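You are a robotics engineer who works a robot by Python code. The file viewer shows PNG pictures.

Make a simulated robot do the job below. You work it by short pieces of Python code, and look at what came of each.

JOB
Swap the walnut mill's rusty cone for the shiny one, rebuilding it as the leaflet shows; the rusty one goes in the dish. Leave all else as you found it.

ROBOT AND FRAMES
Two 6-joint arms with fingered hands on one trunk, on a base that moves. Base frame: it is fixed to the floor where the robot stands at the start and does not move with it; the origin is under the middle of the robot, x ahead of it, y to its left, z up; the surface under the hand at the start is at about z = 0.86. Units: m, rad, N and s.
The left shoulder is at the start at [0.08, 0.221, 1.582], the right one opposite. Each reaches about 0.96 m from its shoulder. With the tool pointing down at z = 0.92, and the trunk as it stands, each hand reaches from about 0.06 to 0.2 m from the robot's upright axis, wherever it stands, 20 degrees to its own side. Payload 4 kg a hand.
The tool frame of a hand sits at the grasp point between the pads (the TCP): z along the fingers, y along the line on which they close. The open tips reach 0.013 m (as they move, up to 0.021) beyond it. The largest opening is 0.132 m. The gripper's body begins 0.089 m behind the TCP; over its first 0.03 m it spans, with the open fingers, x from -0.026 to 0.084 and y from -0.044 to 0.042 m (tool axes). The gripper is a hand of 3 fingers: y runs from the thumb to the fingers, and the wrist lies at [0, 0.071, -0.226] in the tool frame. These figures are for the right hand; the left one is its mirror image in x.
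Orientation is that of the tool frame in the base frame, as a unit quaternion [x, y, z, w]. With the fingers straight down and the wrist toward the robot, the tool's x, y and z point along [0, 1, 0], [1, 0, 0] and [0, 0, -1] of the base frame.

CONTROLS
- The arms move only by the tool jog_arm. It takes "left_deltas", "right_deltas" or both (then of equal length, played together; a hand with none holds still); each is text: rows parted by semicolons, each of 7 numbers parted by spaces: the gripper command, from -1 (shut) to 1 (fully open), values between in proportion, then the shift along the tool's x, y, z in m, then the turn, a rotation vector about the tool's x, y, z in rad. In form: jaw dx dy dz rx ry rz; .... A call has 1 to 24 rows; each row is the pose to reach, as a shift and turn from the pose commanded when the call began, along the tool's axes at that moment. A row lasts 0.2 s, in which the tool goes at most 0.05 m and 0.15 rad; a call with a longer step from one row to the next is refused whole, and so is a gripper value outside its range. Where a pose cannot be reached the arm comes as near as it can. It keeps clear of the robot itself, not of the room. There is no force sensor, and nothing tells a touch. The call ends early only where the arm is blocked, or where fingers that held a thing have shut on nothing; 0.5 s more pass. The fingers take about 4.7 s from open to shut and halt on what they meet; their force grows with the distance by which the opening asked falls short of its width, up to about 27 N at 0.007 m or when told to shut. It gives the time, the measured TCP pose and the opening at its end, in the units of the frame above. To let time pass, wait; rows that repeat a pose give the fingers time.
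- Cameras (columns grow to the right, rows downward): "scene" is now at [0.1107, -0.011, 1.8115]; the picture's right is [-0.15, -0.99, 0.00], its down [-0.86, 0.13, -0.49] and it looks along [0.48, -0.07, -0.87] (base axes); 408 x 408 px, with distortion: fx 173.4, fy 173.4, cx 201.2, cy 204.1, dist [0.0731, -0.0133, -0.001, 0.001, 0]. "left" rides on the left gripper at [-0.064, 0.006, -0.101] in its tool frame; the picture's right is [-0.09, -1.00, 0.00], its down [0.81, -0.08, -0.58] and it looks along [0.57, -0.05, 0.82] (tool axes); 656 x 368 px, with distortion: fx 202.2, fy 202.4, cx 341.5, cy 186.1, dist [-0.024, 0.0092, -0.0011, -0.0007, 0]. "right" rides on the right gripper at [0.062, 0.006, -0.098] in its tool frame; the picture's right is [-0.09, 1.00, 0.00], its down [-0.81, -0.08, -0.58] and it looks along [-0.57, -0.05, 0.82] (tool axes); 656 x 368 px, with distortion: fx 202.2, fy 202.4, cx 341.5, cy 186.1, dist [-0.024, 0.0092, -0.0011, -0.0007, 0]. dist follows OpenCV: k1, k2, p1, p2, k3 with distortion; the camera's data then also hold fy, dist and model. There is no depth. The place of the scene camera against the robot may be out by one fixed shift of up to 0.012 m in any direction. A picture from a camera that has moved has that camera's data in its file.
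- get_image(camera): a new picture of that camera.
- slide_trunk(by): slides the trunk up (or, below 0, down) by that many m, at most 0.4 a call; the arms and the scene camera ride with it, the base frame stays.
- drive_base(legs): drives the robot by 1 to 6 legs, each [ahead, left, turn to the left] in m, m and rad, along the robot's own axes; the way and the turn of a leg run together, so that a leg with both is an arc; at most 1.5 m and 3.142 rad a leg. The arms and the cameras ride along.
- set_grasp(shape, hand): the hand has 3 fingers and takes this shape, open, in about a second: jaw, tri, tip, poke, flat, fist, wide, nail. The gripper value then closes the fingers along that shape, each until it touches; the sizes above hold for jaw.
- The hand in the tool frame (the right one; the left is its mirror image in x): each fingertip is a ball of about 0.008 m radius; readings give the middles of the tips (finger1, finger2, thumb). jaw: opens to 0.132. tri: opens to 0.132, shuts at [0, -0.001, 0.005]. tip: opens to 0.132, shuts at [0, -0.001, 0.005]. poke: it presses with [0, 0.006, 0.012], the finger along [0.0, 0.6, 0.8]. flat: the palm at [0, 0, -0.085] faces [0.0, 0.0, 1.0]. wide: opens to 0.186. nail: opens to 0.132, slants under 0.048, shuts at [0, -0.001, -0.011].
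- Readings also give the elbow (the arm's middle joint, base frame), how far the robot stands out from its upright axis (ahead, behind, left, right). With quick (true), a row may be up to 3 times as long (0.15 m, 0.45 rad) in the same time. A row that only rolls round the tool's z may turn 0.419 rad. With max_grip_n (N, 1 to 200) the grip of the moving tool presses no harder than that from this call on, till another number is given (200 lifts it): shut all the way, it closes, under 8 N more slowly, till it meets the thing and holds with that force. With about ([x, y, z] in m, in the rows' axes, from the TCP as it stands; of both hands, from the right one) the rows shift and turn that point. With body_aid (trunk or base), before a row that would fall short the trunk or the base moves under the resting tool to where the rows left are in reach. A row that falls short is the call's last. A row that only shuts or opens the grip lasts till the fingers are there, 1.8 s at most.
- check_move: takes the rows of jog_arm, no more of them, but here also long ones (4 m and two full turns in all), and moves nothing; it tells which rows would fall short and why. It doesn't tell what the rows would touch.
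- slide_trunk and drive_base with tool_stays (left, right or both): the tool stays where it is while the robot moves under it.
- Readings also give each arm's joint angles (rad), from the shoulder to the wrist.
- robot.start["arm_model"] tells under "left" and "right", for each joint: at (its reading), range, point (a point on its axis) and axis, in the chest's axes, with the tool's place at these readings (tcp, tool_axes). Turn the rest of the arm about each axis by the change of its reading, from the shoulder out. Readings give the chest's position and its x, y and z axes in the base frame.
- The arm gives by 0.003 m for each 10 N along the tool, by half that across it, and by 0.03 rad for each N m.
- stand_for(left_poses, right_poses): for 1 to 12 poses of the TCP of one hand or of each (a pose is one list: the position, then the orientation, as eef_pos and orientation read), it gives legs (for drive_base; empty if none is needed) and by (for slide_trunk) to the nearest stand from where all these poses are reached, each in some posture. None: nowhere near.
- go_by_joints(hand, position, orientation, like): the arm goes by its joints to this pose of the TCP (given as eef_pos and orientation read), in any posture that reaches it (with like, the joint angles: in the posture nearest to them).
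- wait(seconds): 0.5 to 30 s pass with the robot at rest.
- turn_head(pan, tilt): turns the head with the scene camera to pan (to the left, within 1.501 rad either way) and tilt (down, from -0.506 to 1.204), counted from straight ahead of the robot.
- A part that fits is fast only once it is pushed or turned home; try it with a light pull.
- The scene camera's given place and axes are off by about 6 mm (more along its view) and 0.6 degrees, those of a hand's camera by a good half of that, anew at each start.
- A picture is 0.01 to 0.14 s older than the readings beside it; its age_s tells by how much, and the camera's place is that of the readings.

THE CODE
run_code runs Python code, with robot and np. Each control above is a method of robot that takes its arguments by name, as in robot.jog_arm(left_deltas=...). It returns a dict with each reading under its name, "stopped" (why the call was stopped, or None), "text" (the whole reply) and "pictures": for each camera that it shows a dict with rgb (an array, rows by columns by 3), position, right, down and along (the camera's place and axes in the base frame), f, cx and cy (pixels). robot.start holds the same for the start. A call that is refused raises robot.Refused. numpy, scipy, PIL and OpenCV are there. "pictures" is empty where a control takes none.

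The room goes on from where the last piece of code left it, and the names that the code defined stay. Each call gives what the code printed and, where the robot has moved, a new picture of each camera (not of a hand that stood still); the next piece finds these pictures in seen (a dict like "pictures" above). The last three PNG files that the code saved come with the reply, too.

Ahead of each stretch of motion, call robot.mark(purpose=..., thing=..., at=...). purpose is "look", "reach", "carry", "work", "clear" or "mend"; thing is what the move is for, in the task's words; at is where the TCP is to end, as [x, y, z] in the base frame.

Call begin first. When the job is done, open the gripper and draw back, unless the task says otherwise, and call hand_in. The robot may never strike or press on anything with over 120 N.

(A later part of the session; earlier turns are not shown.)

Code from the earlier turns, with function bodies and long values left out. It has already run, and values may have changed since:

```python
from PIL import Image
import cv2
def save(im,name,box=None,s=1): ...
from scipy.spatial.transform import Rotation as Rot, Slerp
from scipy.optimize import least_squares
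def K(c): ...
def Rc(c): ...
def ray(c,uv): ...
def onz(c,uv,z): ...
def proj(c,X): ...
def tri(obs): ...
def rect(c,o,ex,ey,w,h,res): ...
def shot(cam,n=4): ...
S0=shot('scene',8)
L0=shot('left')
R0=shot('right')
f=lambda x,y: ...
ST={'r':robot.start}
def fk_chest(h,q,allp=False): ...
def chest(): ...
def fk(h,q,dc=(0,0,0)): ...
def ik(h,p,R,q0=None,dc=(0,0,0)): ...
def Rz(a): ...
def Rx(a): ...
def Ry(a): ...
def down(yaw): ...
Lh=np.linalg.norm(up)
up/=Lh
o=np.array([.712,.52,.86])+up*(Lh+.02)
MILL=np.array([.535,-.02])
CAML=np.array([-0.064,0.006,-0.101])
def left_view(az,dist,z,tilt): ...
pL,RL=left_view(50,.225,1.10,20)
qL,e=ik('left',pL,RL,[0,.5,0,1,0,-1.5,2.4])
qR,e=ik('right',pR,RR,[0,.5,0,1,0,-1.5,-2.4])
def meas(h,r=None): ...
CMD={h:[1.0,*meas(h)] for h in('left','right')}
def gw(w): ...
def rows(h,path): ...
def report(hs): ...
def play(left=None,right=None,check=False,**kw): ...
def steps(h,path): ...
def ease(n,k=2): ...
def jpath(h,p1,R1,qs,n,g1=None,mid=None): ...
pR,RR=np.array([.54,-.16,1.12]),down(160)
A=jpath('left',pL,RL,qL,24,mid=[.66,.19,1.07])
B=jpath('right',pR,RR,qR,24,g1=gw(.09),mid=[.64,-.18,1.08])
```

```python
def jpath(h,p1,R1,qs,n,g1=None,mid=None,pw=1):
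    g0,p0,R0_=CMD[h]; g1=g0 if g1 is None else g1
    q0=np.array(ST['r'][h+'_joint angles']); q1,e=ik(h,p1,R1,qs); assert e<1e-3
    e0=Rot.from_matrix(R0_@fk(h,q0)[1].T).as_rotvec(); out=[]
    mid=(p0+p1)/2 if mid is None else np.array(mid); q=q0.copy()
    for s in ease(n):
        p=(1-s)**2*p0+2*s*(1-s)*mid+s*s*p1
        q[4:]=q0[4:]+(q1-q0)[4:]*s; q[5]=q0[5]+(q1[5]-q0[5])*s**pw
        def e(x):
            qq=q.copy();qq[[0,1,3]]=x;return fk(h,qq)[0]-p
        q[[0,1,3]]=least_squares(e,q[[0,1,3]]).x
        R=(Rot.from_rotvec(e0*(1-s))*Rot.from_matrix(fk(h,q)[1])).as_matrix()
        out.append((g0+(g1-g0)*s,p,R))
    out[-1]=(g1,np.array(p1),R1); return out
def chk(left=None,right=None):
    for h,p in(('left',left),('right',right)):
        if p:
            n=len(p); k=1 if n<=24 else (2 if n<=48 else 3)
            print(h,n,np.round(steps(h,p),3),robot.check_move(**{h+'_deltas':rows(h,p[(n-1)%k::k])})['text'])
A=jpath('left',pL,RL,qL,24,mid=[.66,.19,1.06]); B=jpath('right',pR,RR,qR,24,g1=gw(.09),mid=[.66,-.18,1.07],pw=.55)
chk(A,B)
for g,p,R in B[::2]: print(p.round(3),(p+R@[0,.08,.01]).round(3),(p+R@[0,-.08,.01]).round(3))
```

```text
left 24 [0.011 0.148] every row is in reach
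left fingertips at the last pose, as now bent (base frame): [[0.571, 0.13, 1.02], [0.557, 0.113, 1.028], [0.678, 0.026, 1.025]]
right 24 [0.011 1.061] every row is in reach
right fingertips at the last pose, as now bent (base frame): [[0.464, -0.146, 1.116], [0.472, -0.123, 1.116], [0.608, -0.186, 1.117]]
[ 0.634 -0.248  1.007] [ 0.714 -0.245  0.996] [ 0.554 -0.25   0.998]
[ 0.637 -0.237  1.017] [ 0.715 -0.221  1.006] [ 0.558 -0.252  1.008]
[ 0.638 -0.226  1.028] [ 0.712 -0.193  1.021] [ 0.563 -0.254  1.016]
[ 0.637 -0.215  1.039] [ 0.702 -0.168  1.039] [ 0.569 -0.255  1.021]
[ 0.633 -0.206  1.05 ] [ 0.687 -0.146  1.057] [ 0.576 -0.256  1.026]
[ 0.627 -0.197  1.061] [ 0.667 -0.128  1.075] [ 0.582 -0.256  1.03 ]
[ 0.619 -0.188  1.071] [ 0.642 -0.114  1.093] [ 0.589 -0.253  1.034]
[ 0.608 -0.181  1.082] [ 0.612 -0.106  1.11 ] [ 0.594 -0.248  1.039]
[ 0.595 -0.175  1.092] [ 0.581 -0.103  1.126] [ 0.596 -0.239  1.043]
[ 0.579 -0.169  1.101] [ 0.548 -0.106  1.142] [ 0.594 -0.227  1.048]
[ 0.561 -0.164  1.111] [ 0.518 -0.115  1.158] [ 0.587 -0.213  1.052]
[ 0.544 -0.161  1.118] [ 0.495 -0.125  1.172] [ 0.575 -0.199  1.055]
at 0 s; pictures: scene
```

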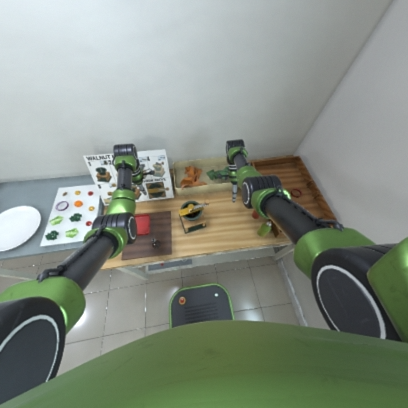

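```python
def jpath(h,p1,R1,qs,n,g1=None,bump=np.zeros(7)):
    g0,p0,R0_=CMD[h]; g1=g0 if g1 is None else g1
    q0=np.array(ST['r'][h+'_joint angles']); q1,e=ik(h,p1,R1,qs); assert e<1e-3
    pp,RRr,_=fk(h,q0); e0=Rot.from_matrix(R0_@RRr.T).as_rotvec(); d0=p0-pp; out=[]
    for s in ease(n):
        p,R,_=fk(h,q0+(q1-q0)*s+np.array(bump)*4*s*(1-s))
        out.append((g0+(g1-g0)*s,p+d0*(1-s),Rot.from_rotvec(e0*(1-s)).as_matrix()@Rot.from_matrix(R).as_matrix()))
    out[-1]=(g1,np.array(p1),R1); return out
A=jpath('left',pL,RL,qL,24,bump=[0,.03,0,0,0,0,0]); B=jpath('right',pR,RR,qR,24,g1=gw(.09),bump=[.06,.03,0,.05,0,.05,0])
chk(A,B)
for g,p,R in B[::2]: print(p.round(3),(p+R@[0,.08,.01]).round(3),(p+R@[0,-.08,.01]).round(3))
```

```text
left 24 [0.018 0.13 ] every row is in reach
left fingertips at the last pose, as now bent (base frame): [[0.571, 0.13, 1.02], [0.557, 0.113, 1.028], [0.678, 0.026, 1.025]]
right 24 [0.017 0.139] every row is in reach
right fingertips at the last pose, as now bent (base frame): [[0.464, -0.146, 1.116], [0.472, -0.123, 1.116], [0.608, -0.186, 1.117]]
[ 0.639 -0.247  1.006] [ 0.719 -0.245  0.998] [ 0.56  -0.25   0.994]
[ 0.665 -0.235  1.013] [ 0.744 -0.218  1.016] [ 0.589 -0.249  0.99 ]
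[ 0.686 -0.218  1.026] [ 0.757 -0.185  1.042] [ 0.619 -0.247  0.992]
[ 0.695 -0.2    1.042] [ 0.755 -0.152  1.067] [ 0.642 -0.242  0.998]
[ 0.694 -0.183  1.057] [ 0.737 -0.122  1.088] [ 0.658 -0.236  1.008]
[ 0.684 -0.168  1.07 ] [ 0.707 -0.098  1.102] [ 0.667 -0.229  1.02 ]
[ 0.667 -0.156  1.081] [ 0.669 -0.082  1.111] [ 0.67  -0.222  1.033]
[ 0.645 -0.149  1.089] [ 0.625 -0.074  1.113] [ 0.667 -0.214  1.047]
[ 0.619 -0.145  1.096] [ 0.581 -0.076  1.112] [ 0.659 -0.206  1.062]
[ 0.593 -0.146  1.102] [ 0.538 -0.087  1.109] [ 0.648 -0.199  1.077]
[ 0.566 -0.151  1.11 ] [ 0.499 -0.107  1.107] [ 0.633 -0.193  1.093]
[ 0.544 -0.158  1.118] [ 0.47  -0.128  1.109] [ 0.618 -0.188  1.107]
at 0 s; pictures: scene
```

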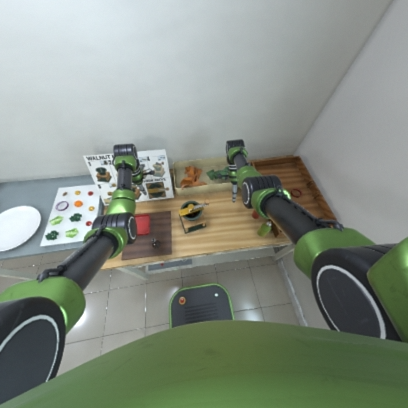

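```python
for z in (.9,.93,.96): print(z,onz(R0,(455,60),z),onz(S0,(213,184),z))
print('cloth',tri([(R0,(540,120)),(S0,(226,171))]))
robot.mark(purpose='reach',thing="the mill's cap",at=[.535,-.02,1.03])
play(A,B)
S1=shot('scene',8);L1=shot('left');R1=shot('right')
save(L1,'a.png',None,2);save(R1,'b.png',None,2);save(S1,'c.png',(70,130,270,280),6)
```

```text
0.9 [ 0.7355 -0.2071  0.9   ] [ 0.7481 -0.1817  0.9   ]
0.93 [ 0.7213 -0.2042  0.93  ] [ 0.7271 -0.1761  0.93  ]
0.96 [ 0.7071 -0.2013  0.96  ] [ 0.7061 -0.1705  0.96  ]
cloth (array([ 0.9177, -0.3089,  0.8077]), [array([-4.6,  3.9]), array([-0.8, -0.3])])
left t 6.2 pos [0.6211 0.0749 1.0273] err mm [-2.3 -1.1  0.3] rot err [ 0.001  -0.0005 -0.0008] w 0.1318 q [-0.079, 0.429, 0.0, 1.208, 0.667, -1.241, 2.555]
right t 6.2 pos [ 0.5379 -0.1606  1.1202] err mm [-2.1 -0.6  0.2] rot err [0.     0.     0.0009] w 0.0902 q [-0.215, 0.113, 0.0, 1.969, -0.354, -1.468, -2.655]
stopped None chest [0.0039, 0.0007, 1.5809] base [-0.0012, -0.002, -0.001]
at 6 s; pictures: scene, right, left, a.png, b.png, c.png
```

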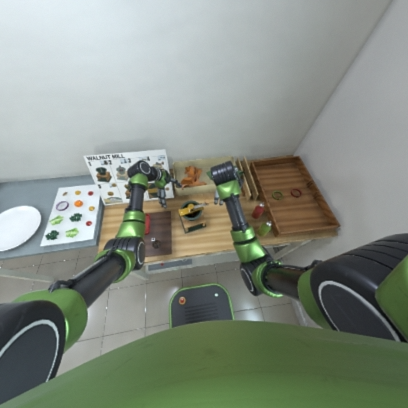

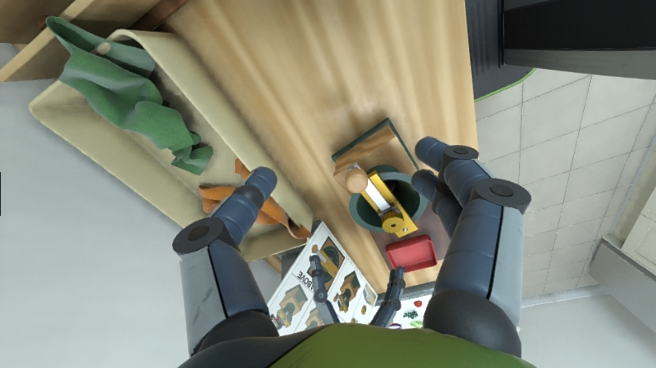

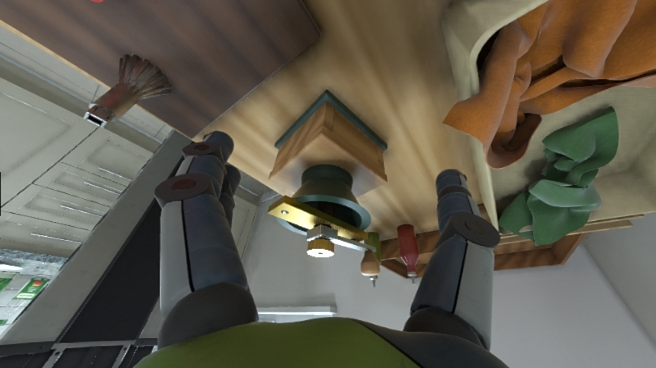

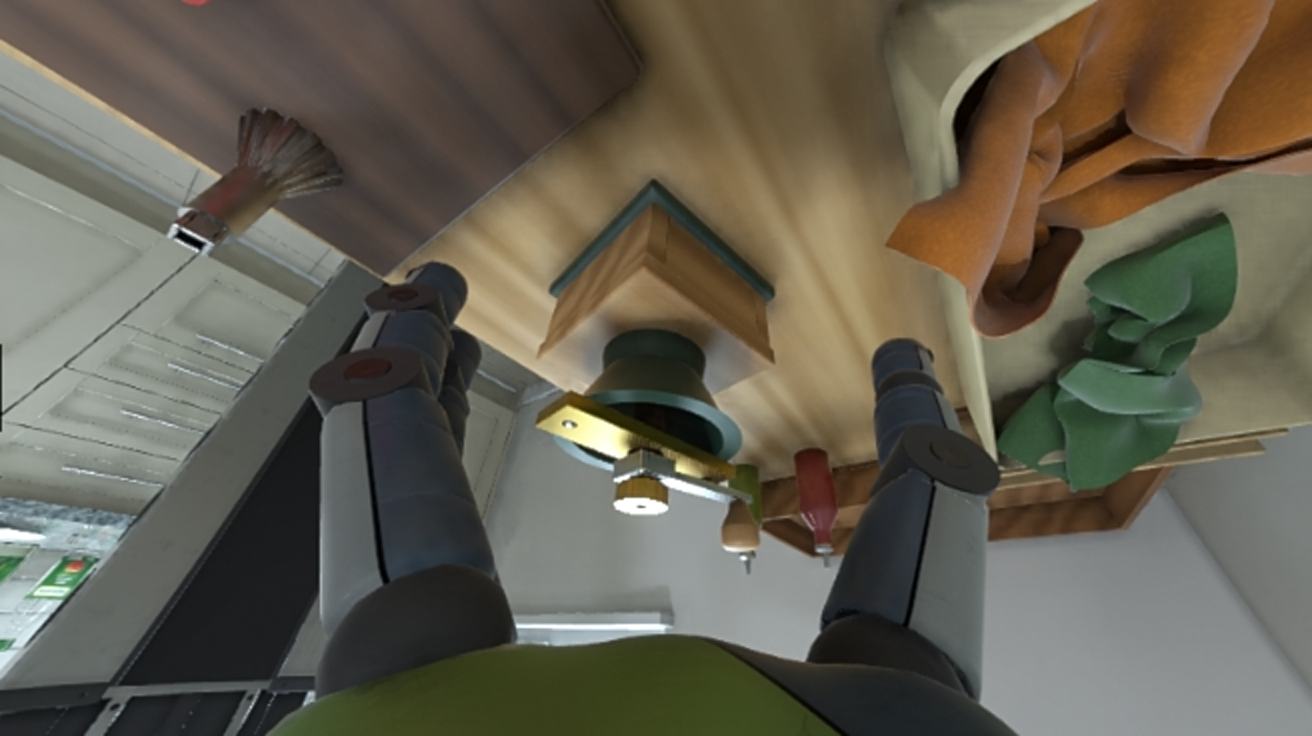

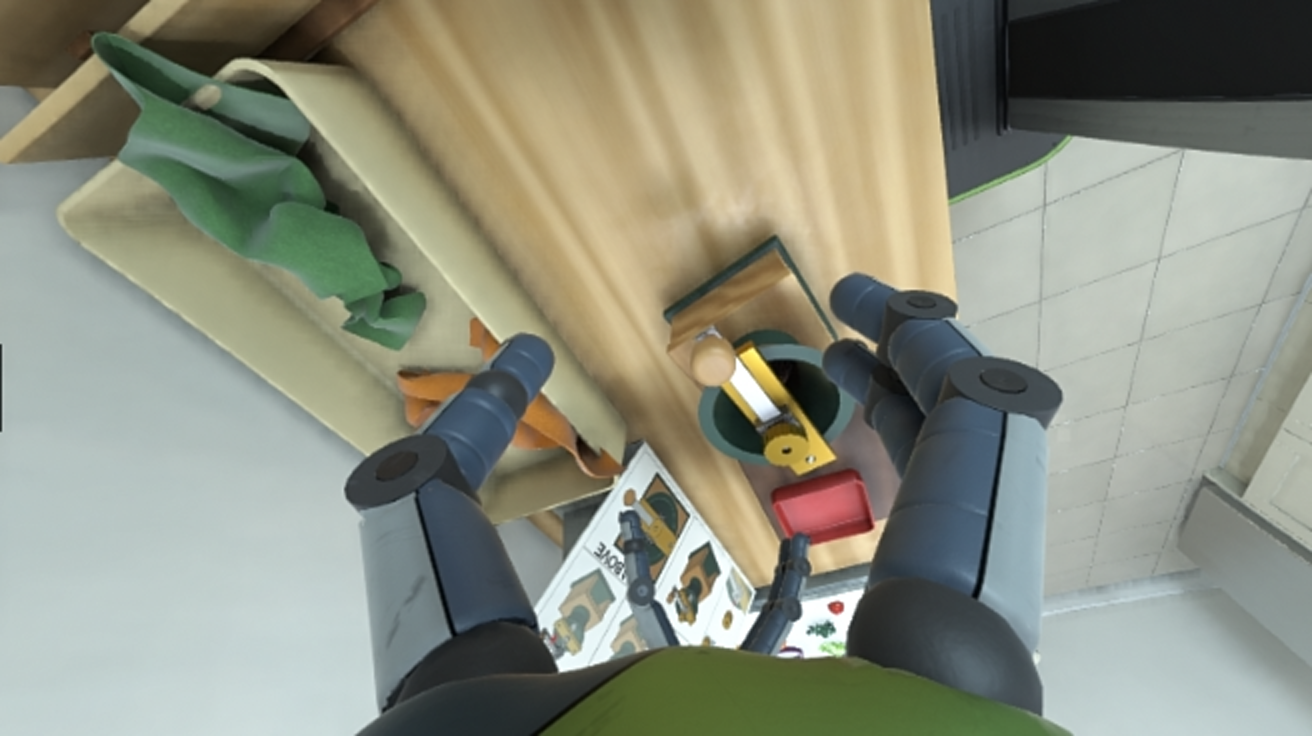

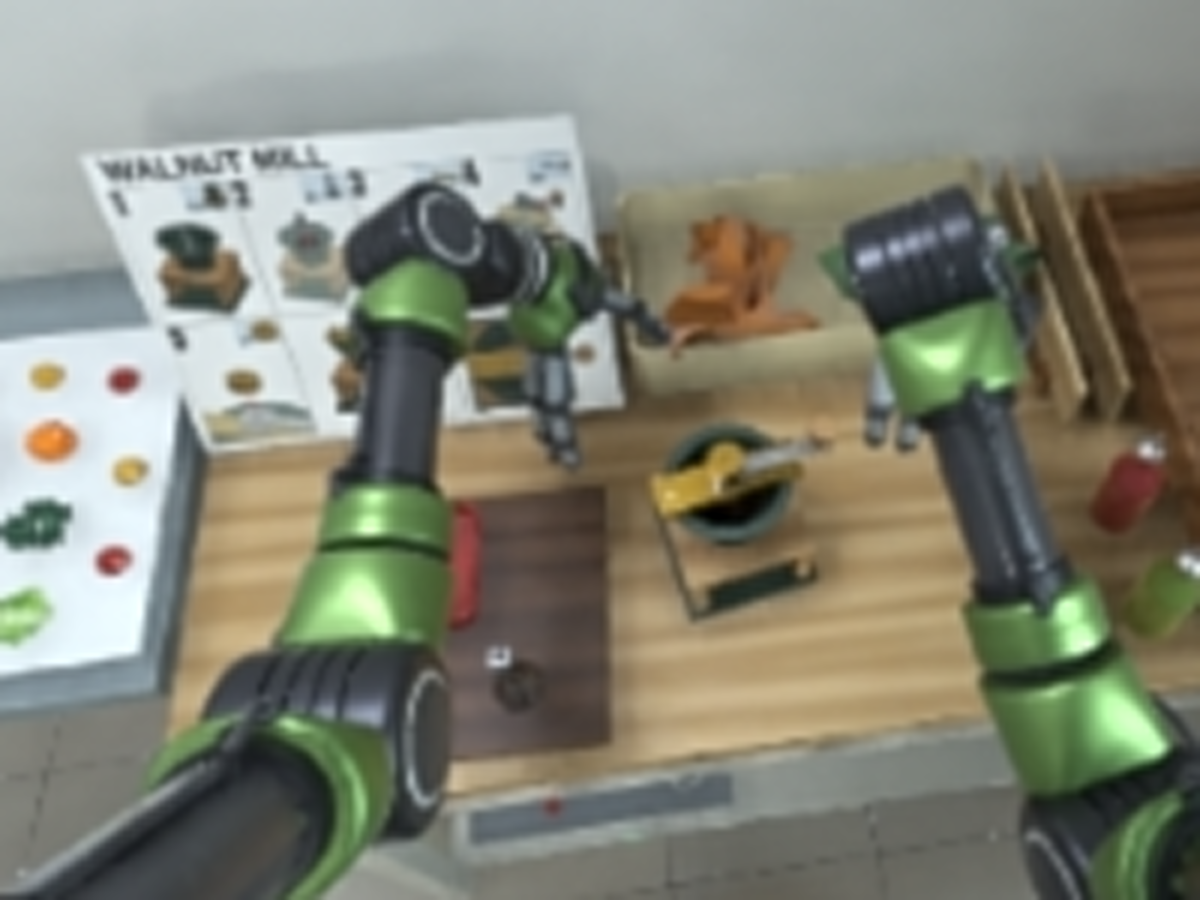

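```python
def zoom(c,name,box,s=10,pts=None,lines=None,gamma=1):
    im=np.asarray(c['rgb'])[box[1]:box[3],box[0]:box[2]]
    im=(255*(im/255.)**gamma).astype(np.uint8)
    im=cv2.resize(im,None,fx=s,fy=s,interpolation=cv2.INTER_CUBIC).copy()
    T=lambda uv:(int(round((uv[0]-box[0]+.5)*s)),int(round((uv[1]-box[1]+.5)*s)))
    for u in range((box[0]+9)//10*10,box[2],10):
        x=T((u,0))[0]; cv2.line(im,(x,0),(x,8),(0,255,255),1); cv2.putText(im,str(u),(x-14,22),0,.45,(0,255,255),1)
    for v in range((box[1]+9)//10*10,box[3],10):
        y=T((0,v))[1]; cv2.line(im,(0,y),(8,y),(0,255,255),1); cv2.putText(im,str(v),(10,y+4),0,.45,(0,255,255),1)
    if pts is not None:
        for X in pts: cv2.drawMarker(im,T(proj(c,X) if len(X)==3 else X),(255,0,255),0,12,1)
    for l in lines or []:
        cv2.polylines(im,[np.array([T(u) for u in proj(c,l)])],True,(255,0,255),1,cv2.LINE_AA)
    Image.fromarray(im).save(name)
def Z(box,s): return lambda x,y:(box[0]+x/s-.5,box[1]+y/s-.5)
zoom(L1,'a.png',(260,170,390,290),9); zoom(R1,'b.png',(325,140,435,245),10); zoom(L1,'c.png',(70,40,190,140),10,gamma=.7)
```

```text
at 6 s; pictures: a.png, b.png, c.png
```

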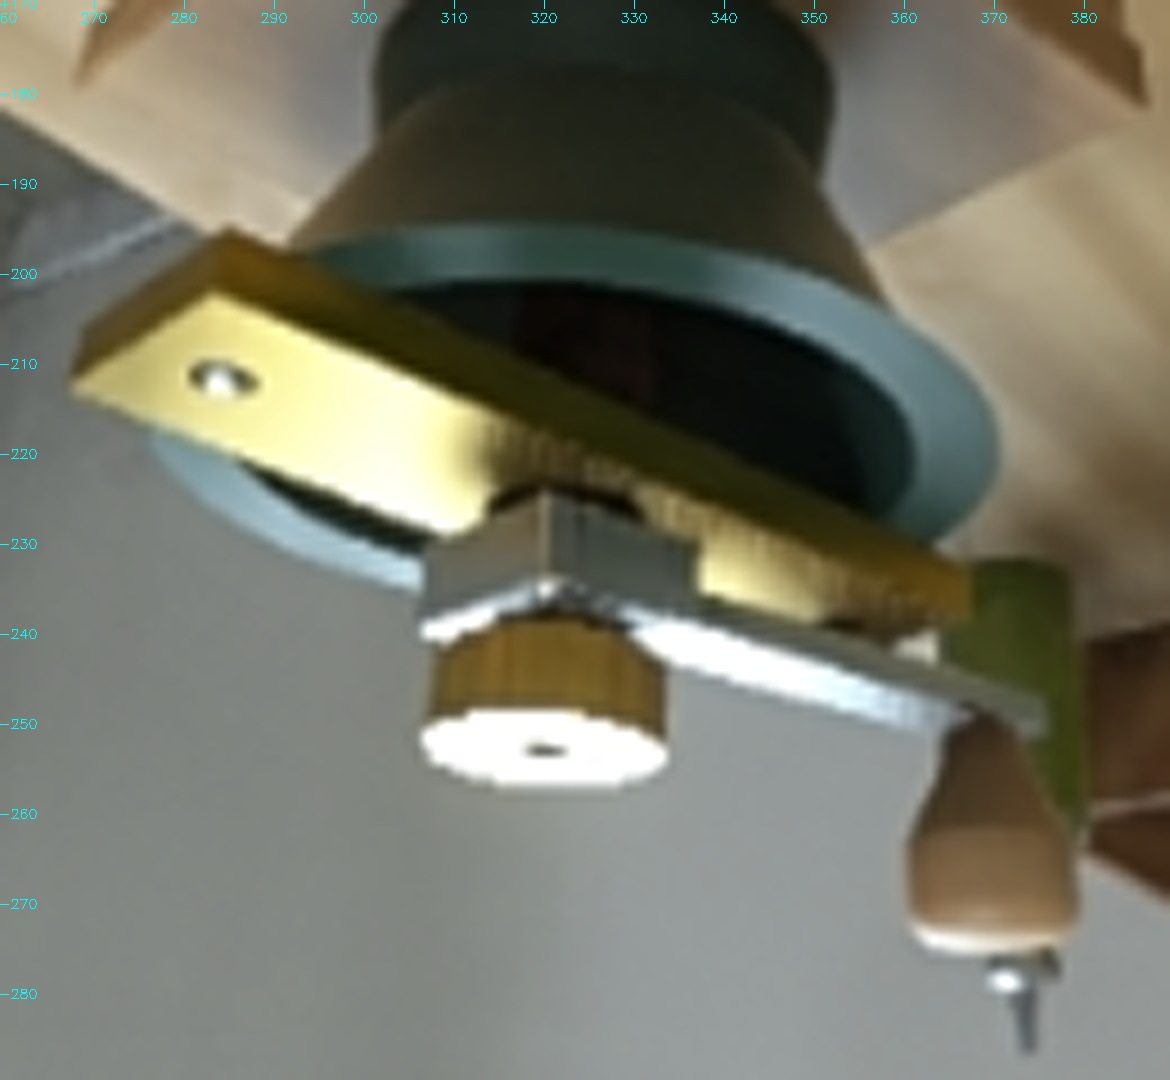

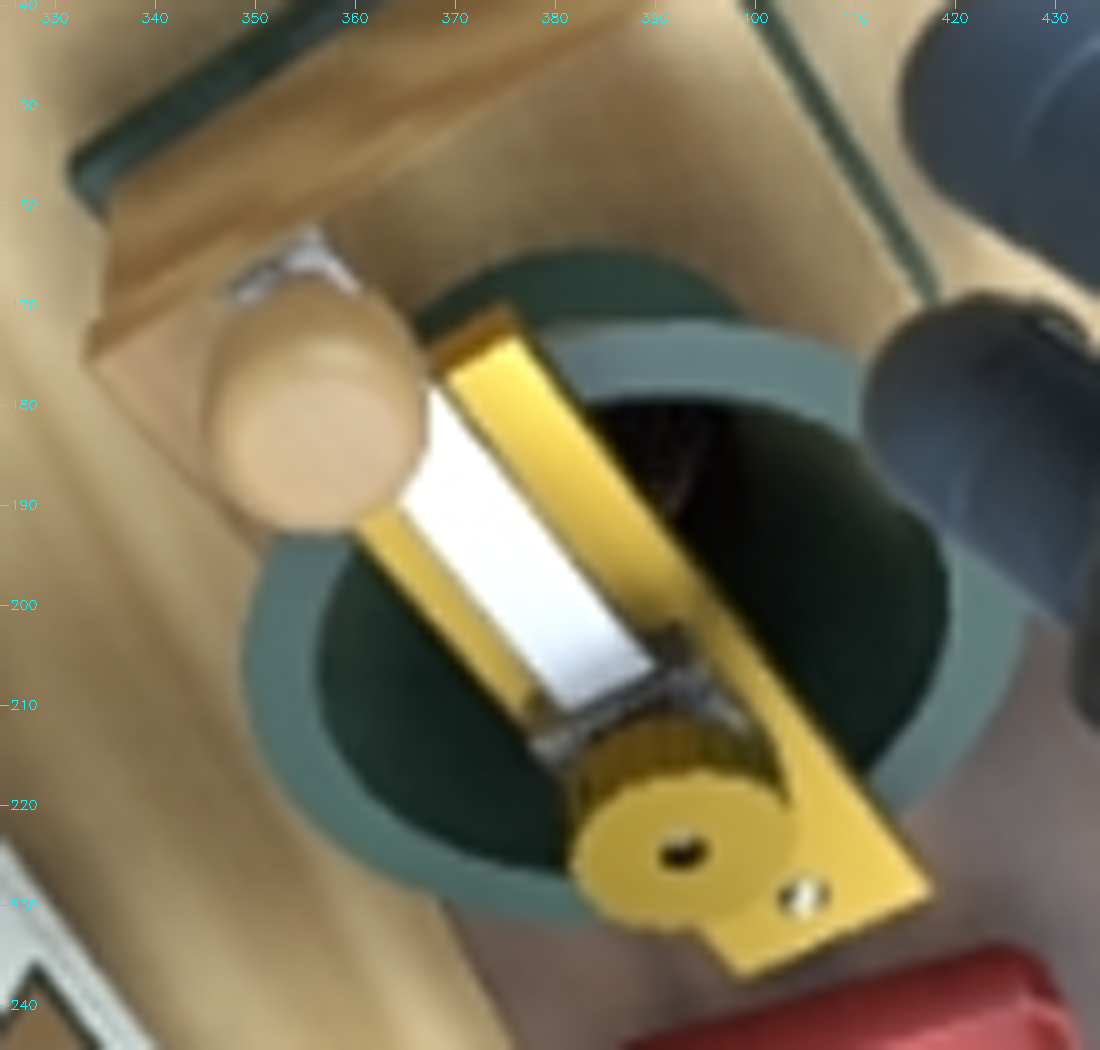

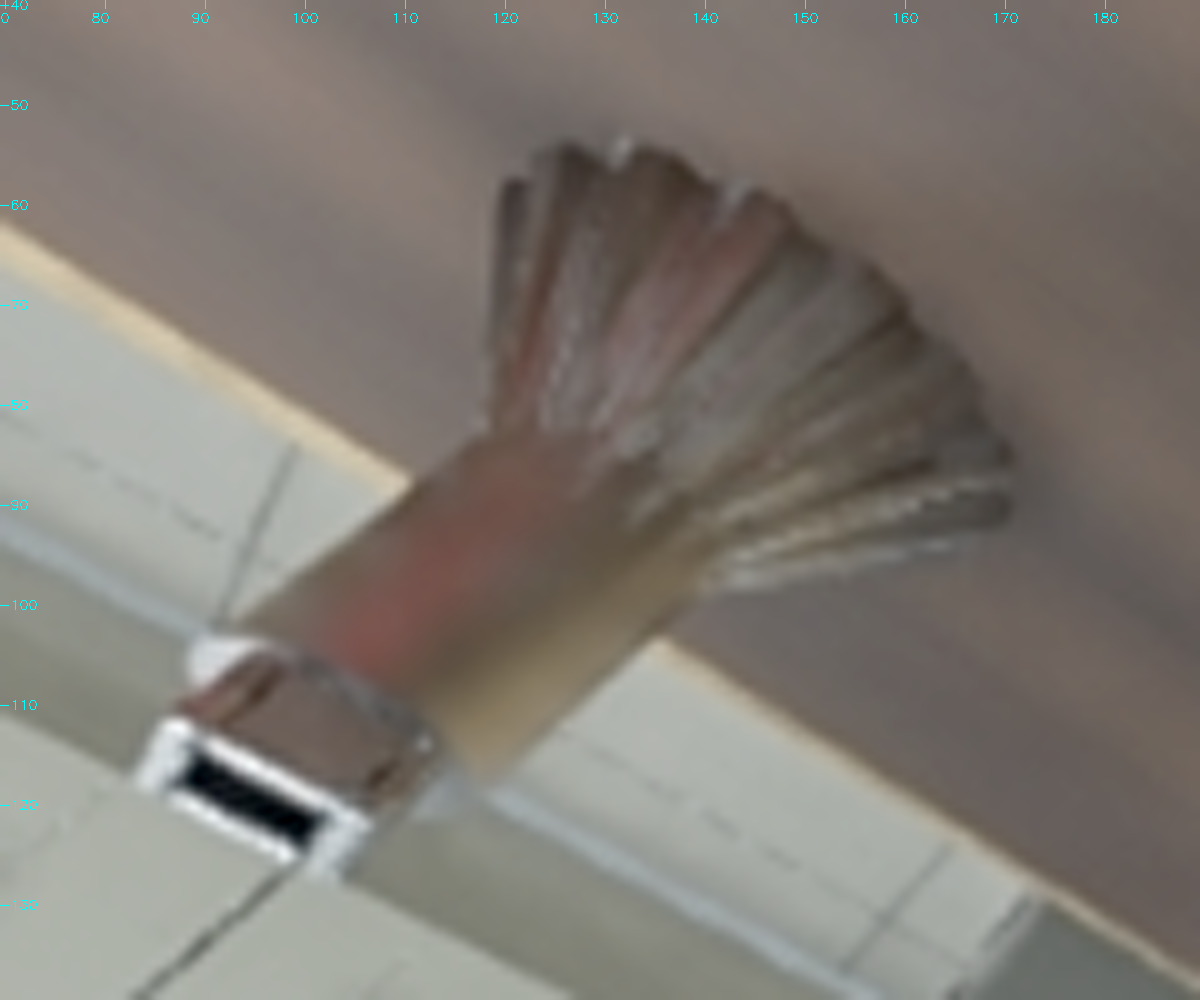

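```python
a=Z((260,170),9);b=Z((325,140),10)
OB={'cap':[(L1,a(545,750)),(R1,b(684,852))],
'pinL':[(L1,a(223,380)),(R1,b(804,896))],
'brLF':[(L1,a(212,292)),(R1,b(744,979))],
'brLN':[(L1,a(70,388)),(R1,b(933,891))],
'knob':[(L1,a(991,932)),(R1,b(316,443))],
'boxRF':[(L1,a(1150,108)),(R1,b(85,355))]}
for k,v in OB.items(): print(k,*tri(v))
zoom(L1,'a.png',(255,80,400,200),8); zoom(R1,'b.png',(320,105,440,200),10)
print(ST['r']['text'])
```

```text
cap [ 0.531  -0.0153  1.0347] [array([ 1.5, -0.7]), array([1.3, 0.5])]
pinL [0.521  0.0349 1.0043] [array([ 1.3, -0.6]), array([0.9, 0.5])]
brLF [0.5348 0.0491 1.0042] [array([ 1.1, -0.5]), array([0.7, 0.4])]
brLN [0.503  0.0428 1.0039] [array([ 1.1, -0.6]), array([0.8, 0.5])]
knob [ 0.5466 -0.0994  1.0419] [array([ 1.8, -0.2]), array([2.2, 0.2])]
boxRF [ 0.5979 -0.0632  0.9361] [array([ 0.7, -0. ]), array([ 0.6, -0. ])]
t: 6.2
left_eef_pos: [0.6211, 0.0749, 1.0273]
left_orientation: [-0.416, 0.893, -0.073, -0.157]
left_grip_width: 0.1318
left_shape: jaw
left_fingertips: [[-0.0118, 0.0736, 0.0048], [0.0117, 0.0741, 0.0049], [-0.0004, -0.0748, 0.0043]]
left_joint angles: [-0.079, 0.429, 0.0, 1.208, 0.667, -1.241, 2.555]
left_elbow: [0.2715, 0.2067, 1.2557]
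right_eef_pos: [0.5379, -0.1606, 1.1202]
right_orientation: [-0.574, 0.819, 0.0, 0.0]
right_grip_width: 0.0902
right_shape: jaw
right_fingertips: [[0.0119, 0.0527, 0.0053], [-0.0122, 0.0532, 0.0051], [0.0002, -0.0541, 0.0039]]
right_joint angles: [-0.215, 0.113, 0.0, 1.969, -0.354, -1.468, -2.655]
right_elbow: [0.1587, -0.206, 1.2116]
left joints allow a turn about the tool's z of: [1.222, -0.349]
right joints allow a turn about the tool's z of: [1.047, -0.349]
trunk travel left (down, up): [-0.834, 0.006]
robot x, y, heading: [-0.0012, -0.002, -0.001]
stands out: [0.704, 0.29, 0.298, 0.306]
chest position: [0.0039, 0.0007, 1.5809]
chest axes: [[1.0, 0.0, -0.0026], [0.0, 1.0, 0.0], [0.0026, 0.0, 1.0]]
head pan, tilt: [-0.147, 1.059]
at 6 s; pictures: a.png, b.png
```

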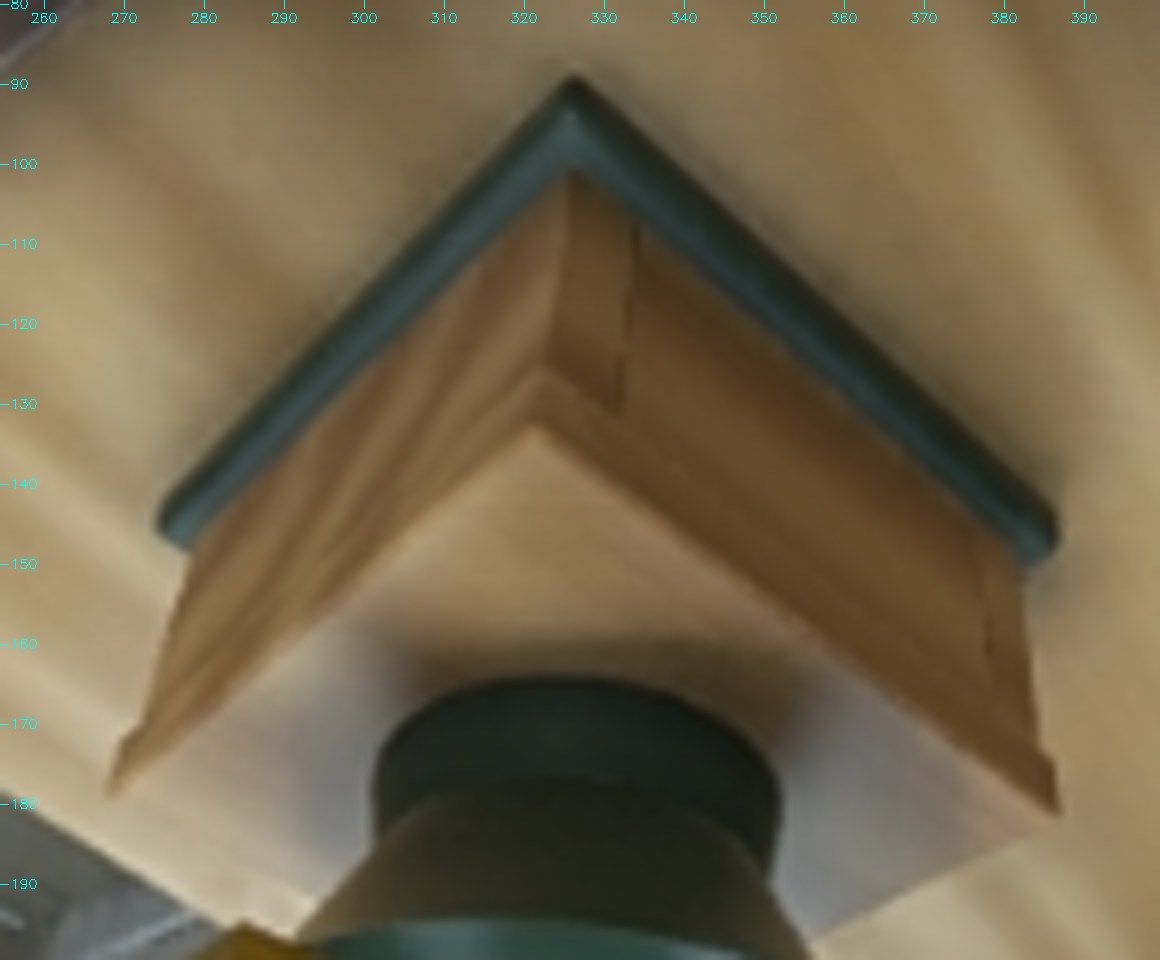

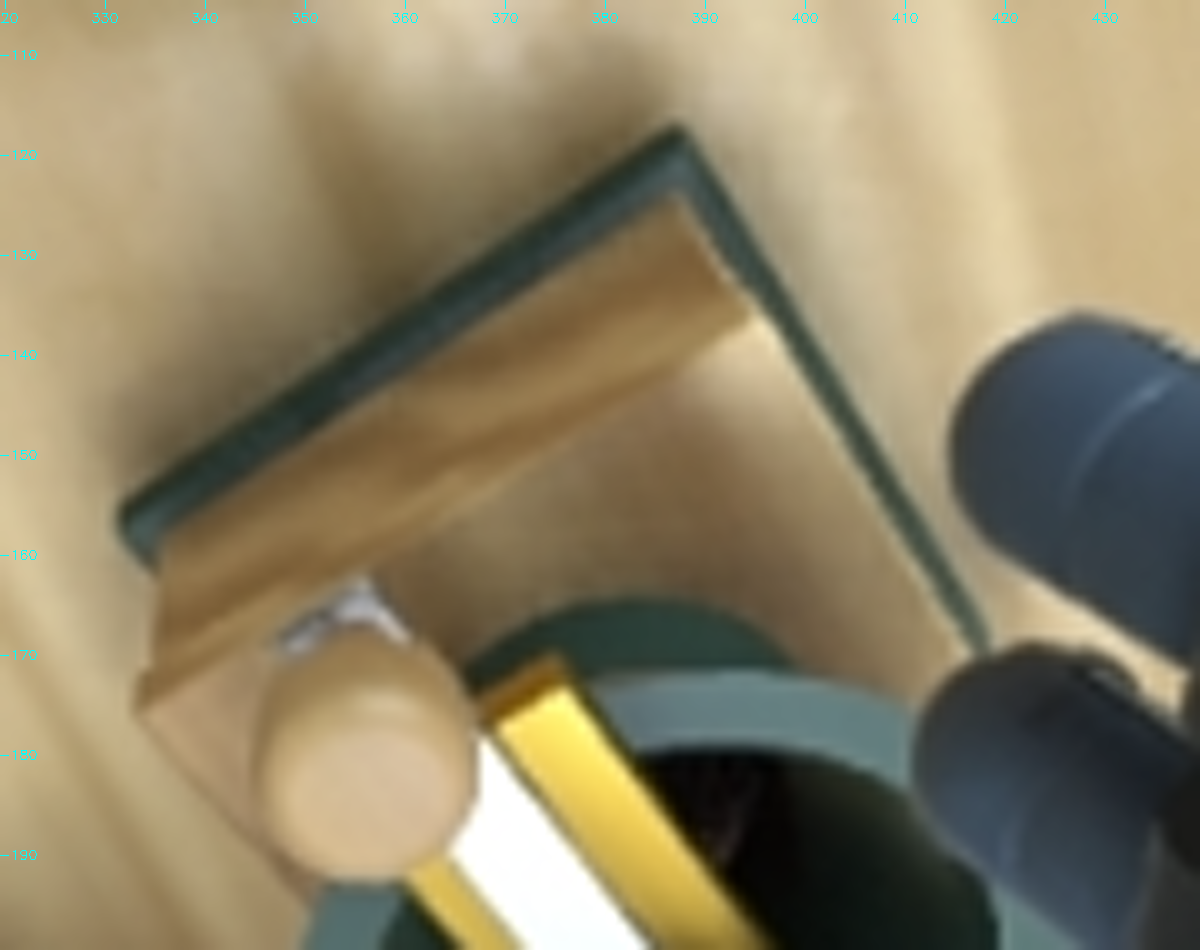

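```python
def curve(h,wps,R1=None,g1=None,v=.035,w=.13,rad=.03,k=2,rs=(0,1),gs=(0,1),n=None,start=None):
    # smooth path through way points with rounded corners
    g0,p0,R0_=start or CMD[h]; R1=R0_ if R1 is None else R1; g1=g0 if g1 is None else g1
    W=[np.array(p0)]+[np.array(x,float) for x in wps]; D=[W[0]]
    for i in range(1,len(W)-1):
        a,b=W[i-1]-W[i],W[i+1]-W[i]; la,lb=np.linalg.norm(a),np.linalg.norm(b)
        ra=min(rad,la/2);rb=min(rad,lb/2)
        for s in np.linspace(0,1,12): D.append((1-s)**2*(W[i]+a/la*ra)+2*s*(1-s)*W[i]+s*s*(W[i]+b/lb*rb))
    D.append(W[-1]); D=np.array(D); L=np.r_[0,np.cumsum(np.linalg.norm(np.diff(D,axis=0),axis=1))]
    rv=Rot.from_matrix(R1@R0_.T).as_rotvec()
    n=n or int(np.ceil(max(L[-1]/v,np.linalg.norm(rv)/w/(rs[1]-rs[0]),1)))+k
    cl=lambda s,r:np.clip((s-r[0])/(r[1]-r[0]),0,1)
    return [(g0+(g1-g0)*cl(s,gs),np.array([np.interp(s*L[-1],L,D[:,j]) for j in range(3)]),Rot.from_rotvec(rv*cl(s,rs)).as_matrix()@R0_) for s in ease(n,k)]
def shot(cam,n=4):
    rs=[robot.get_image(camera=cam) for _ in range(n)]; ps=[r['pictures'][cam] for r in rs]
    c=dict(ps[-1]); c['rgb']=np.mean([p['rgb'] for p in ps],0).round().astype(np.uint8); c['cam']=cam; c['st']=ST['r']; return c
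L1['cam']=L0['cam']='left';R1['cam']=R0['cam']='right';L1['st']=R1['st']=ST['r'];S1['cam']=S0['cam']='scene'
YAW=191.2; RM=down(YAW)
B=curve('right',[[.533,-.06,1.105],[.533,-.015,1.068]],RM,gw(.056),v=.025,rad=.05,gs=(0,.7))
chk(right=B); print(ik('right',np.array([.533,-.015,1.1]),RM))
```

```text
right 9 [0.023 0.078] every row is in reach
right fingertips at the last pose, as now bent (base frame): [[0.481, -0.037, 1.064], [0.477, -0.013, 1.064], [0.584, -0.004, 1.065]]
(array([-0.4608,  0.1758,  0.    ,  1.8205, -0.1744, -1.3204, -2.8924]), np.float64(4.765744972327568e-10))
at 6 s; pictures: scene
```

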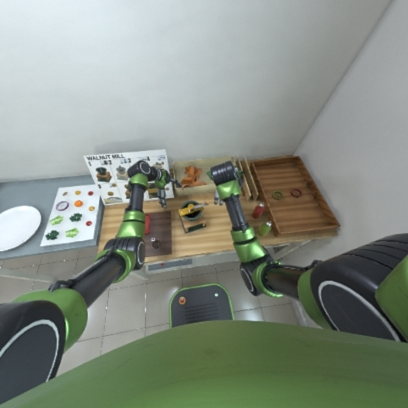

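```python
robot.mark(purpose='reach',thing="the mill's cap",at=[.531,-.015,1.033])
play(right=B)
L2=shot('left');R2=shot('right')
zoom(L2,'a.png',(250,180,400,330),7); zoom(R2,'b.png',(250,20,430,260),5)
print(ST['r']['right_fingertips'])
```

```text
right t 8.5 pos [ 0.5285 -0.0149  1.0678] err mm [-4.5  0.1 -0.2] rot err [-0.0044  0.001  -0.0042] w 0.056 q [-0.473, 0.136, 0.0, 1.78, -0.192, -1.244, -2.864]
stopped None chest [0.0042, 0.0012, 1.5809] base [-0.0012, -0.002, -0.001]
[[0.0113, 0.0362, 0.0056], [-0.0119, 0.0358, 0.0045], [0.0005, -0.0373, 0.0044]]
at 8 s; pictures: scene, right, a.png, b.png
```

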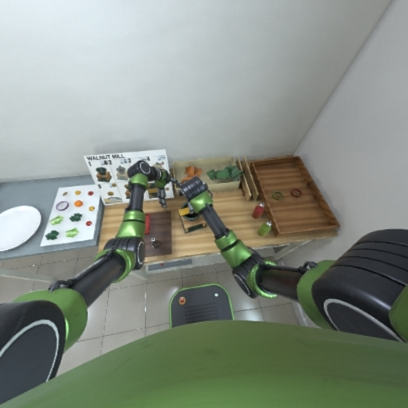

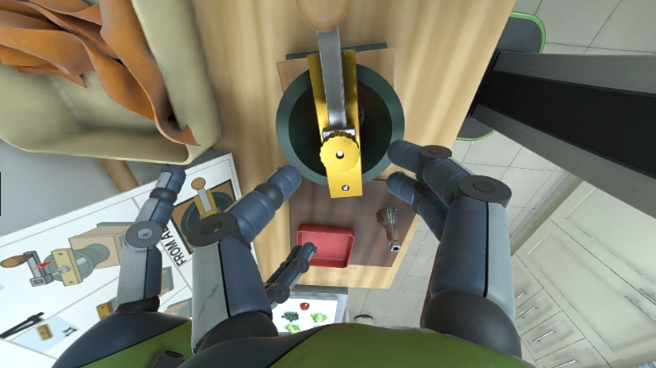

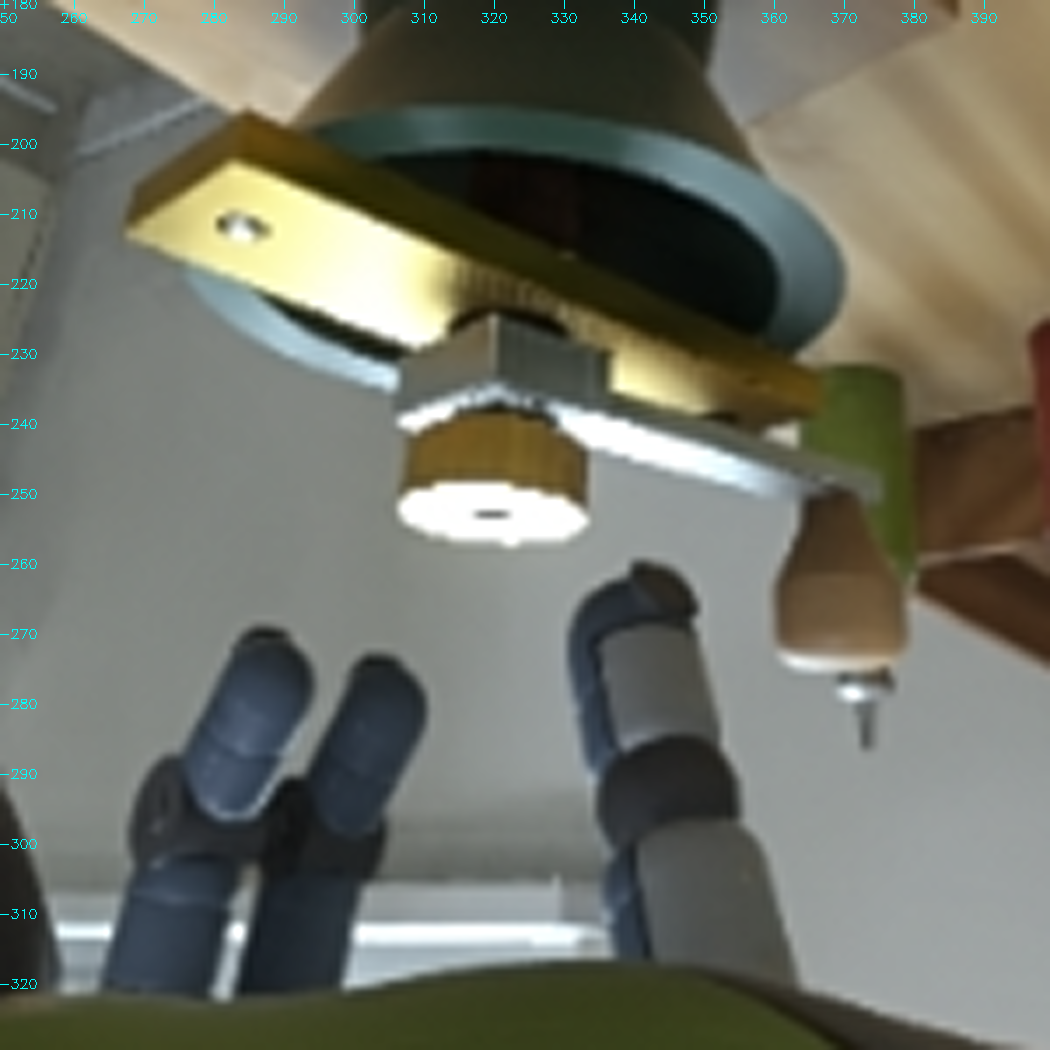

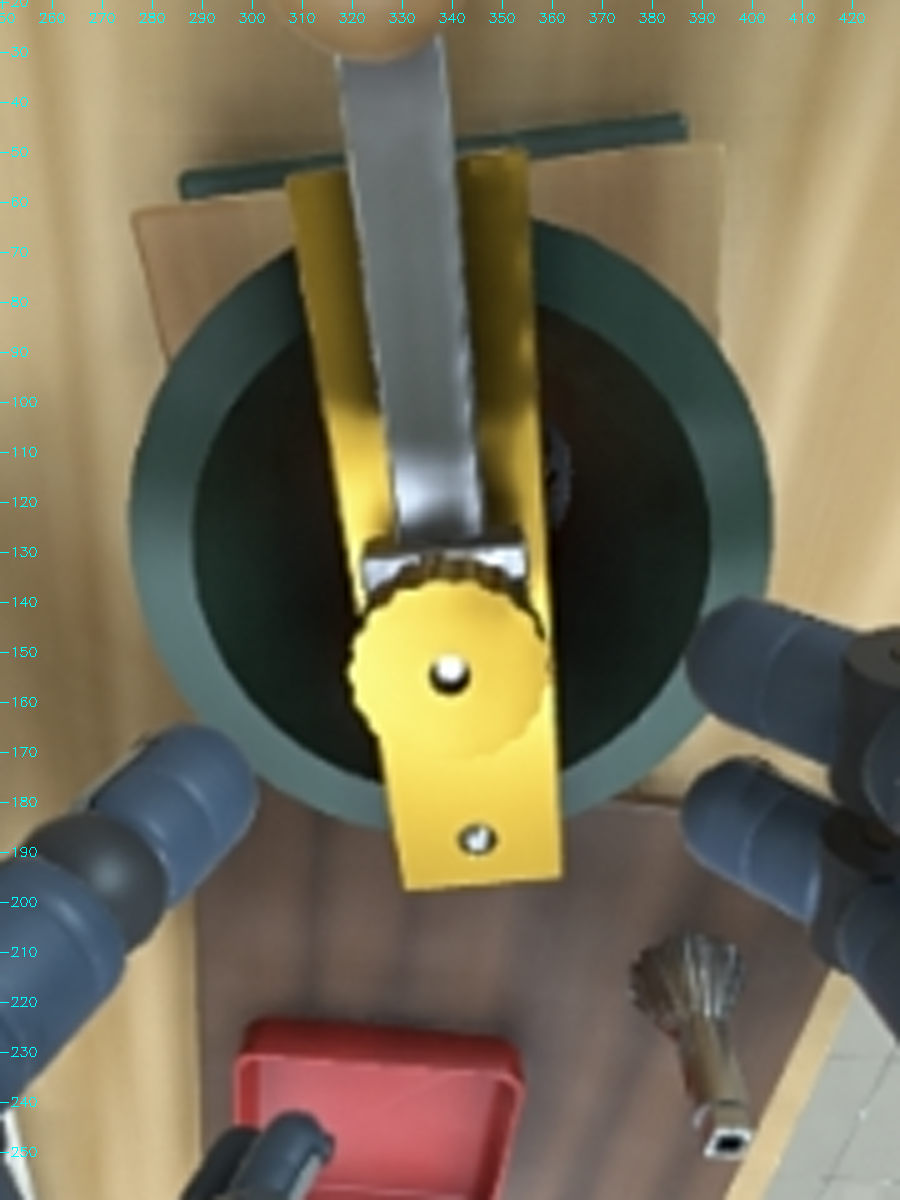

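```python
print(L1['position'],L2['position'],L1['along'],L2['along'],L1['st']['left_eef_pos'],L2['st']['left_eef_pos'])
def tips(h,r=None):
    r=r or ST['r']; p,R=meas(h,r); return np.array(r[h+'_fingertips'])@R.T+p
def ballring(c,X,r=.008):
    d=X-c['position'];d/=np.linalg.norm(d);a=np.cross(d,[0,0,1.]);a/=np.linalg.norm(a);b=np.cross(d,a)
    t=np.linspace(0,6.283,40)[:,None]; return X+r*(np.cos(t)*a+np.sin(t)*b)
for c in (L1,L2,R1,R2):
    p,R=meas(c['cam'],c['st']); print(c['cam'],R.T@(c['position']-p),R.T@c['along'],R.T@c['right'])
zoom(L2,'a.png',(260,240,360,310),11,lines=[ballring(L2,X) for X in tips('right')])
zoom(R2,'b.png',(260,120,430,260),7,lines=[ballring(R2,X) for X in list(tips('right'))+list(tips('left'))])
zoom(L2,'c.png',(180,110,490,220),4,lines=[ballring(L2,X) for X in tips('left')])
```

```text
[0.6779 0.152  1.1014] [0.6788 0.1523 1.0998] [-0.4854 -0.6593 -0.5742] [-0.4846 -0.6589 -0.5754] [0.6211, 0.0749, 1.0273] [0.6217, 0.0747, 1.0276]
left [-0.0646  0.0061 -0.1022] [ 0.5723 -0.0527  0.8184] [-0.0903 -0.9959 -0.0011]
left [-0.0658  0.0062 -0.1007] [ 0.5711 -0.0531  0.8192] [-0.0925 -0.9957 -0.0001]
right [ 0.0618  0.0065 -0.0981] [-0.5721 -0.0545  0.8183] [-0.0944  0.9955  0.0004]
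right [ 0.0619  0.0053 -0.0977] [-0.5738 -0.0535  0.8173] [-0.0923  0.9957  0.0003]
at 8 s; pictures: a.png, b.png, c.png
```

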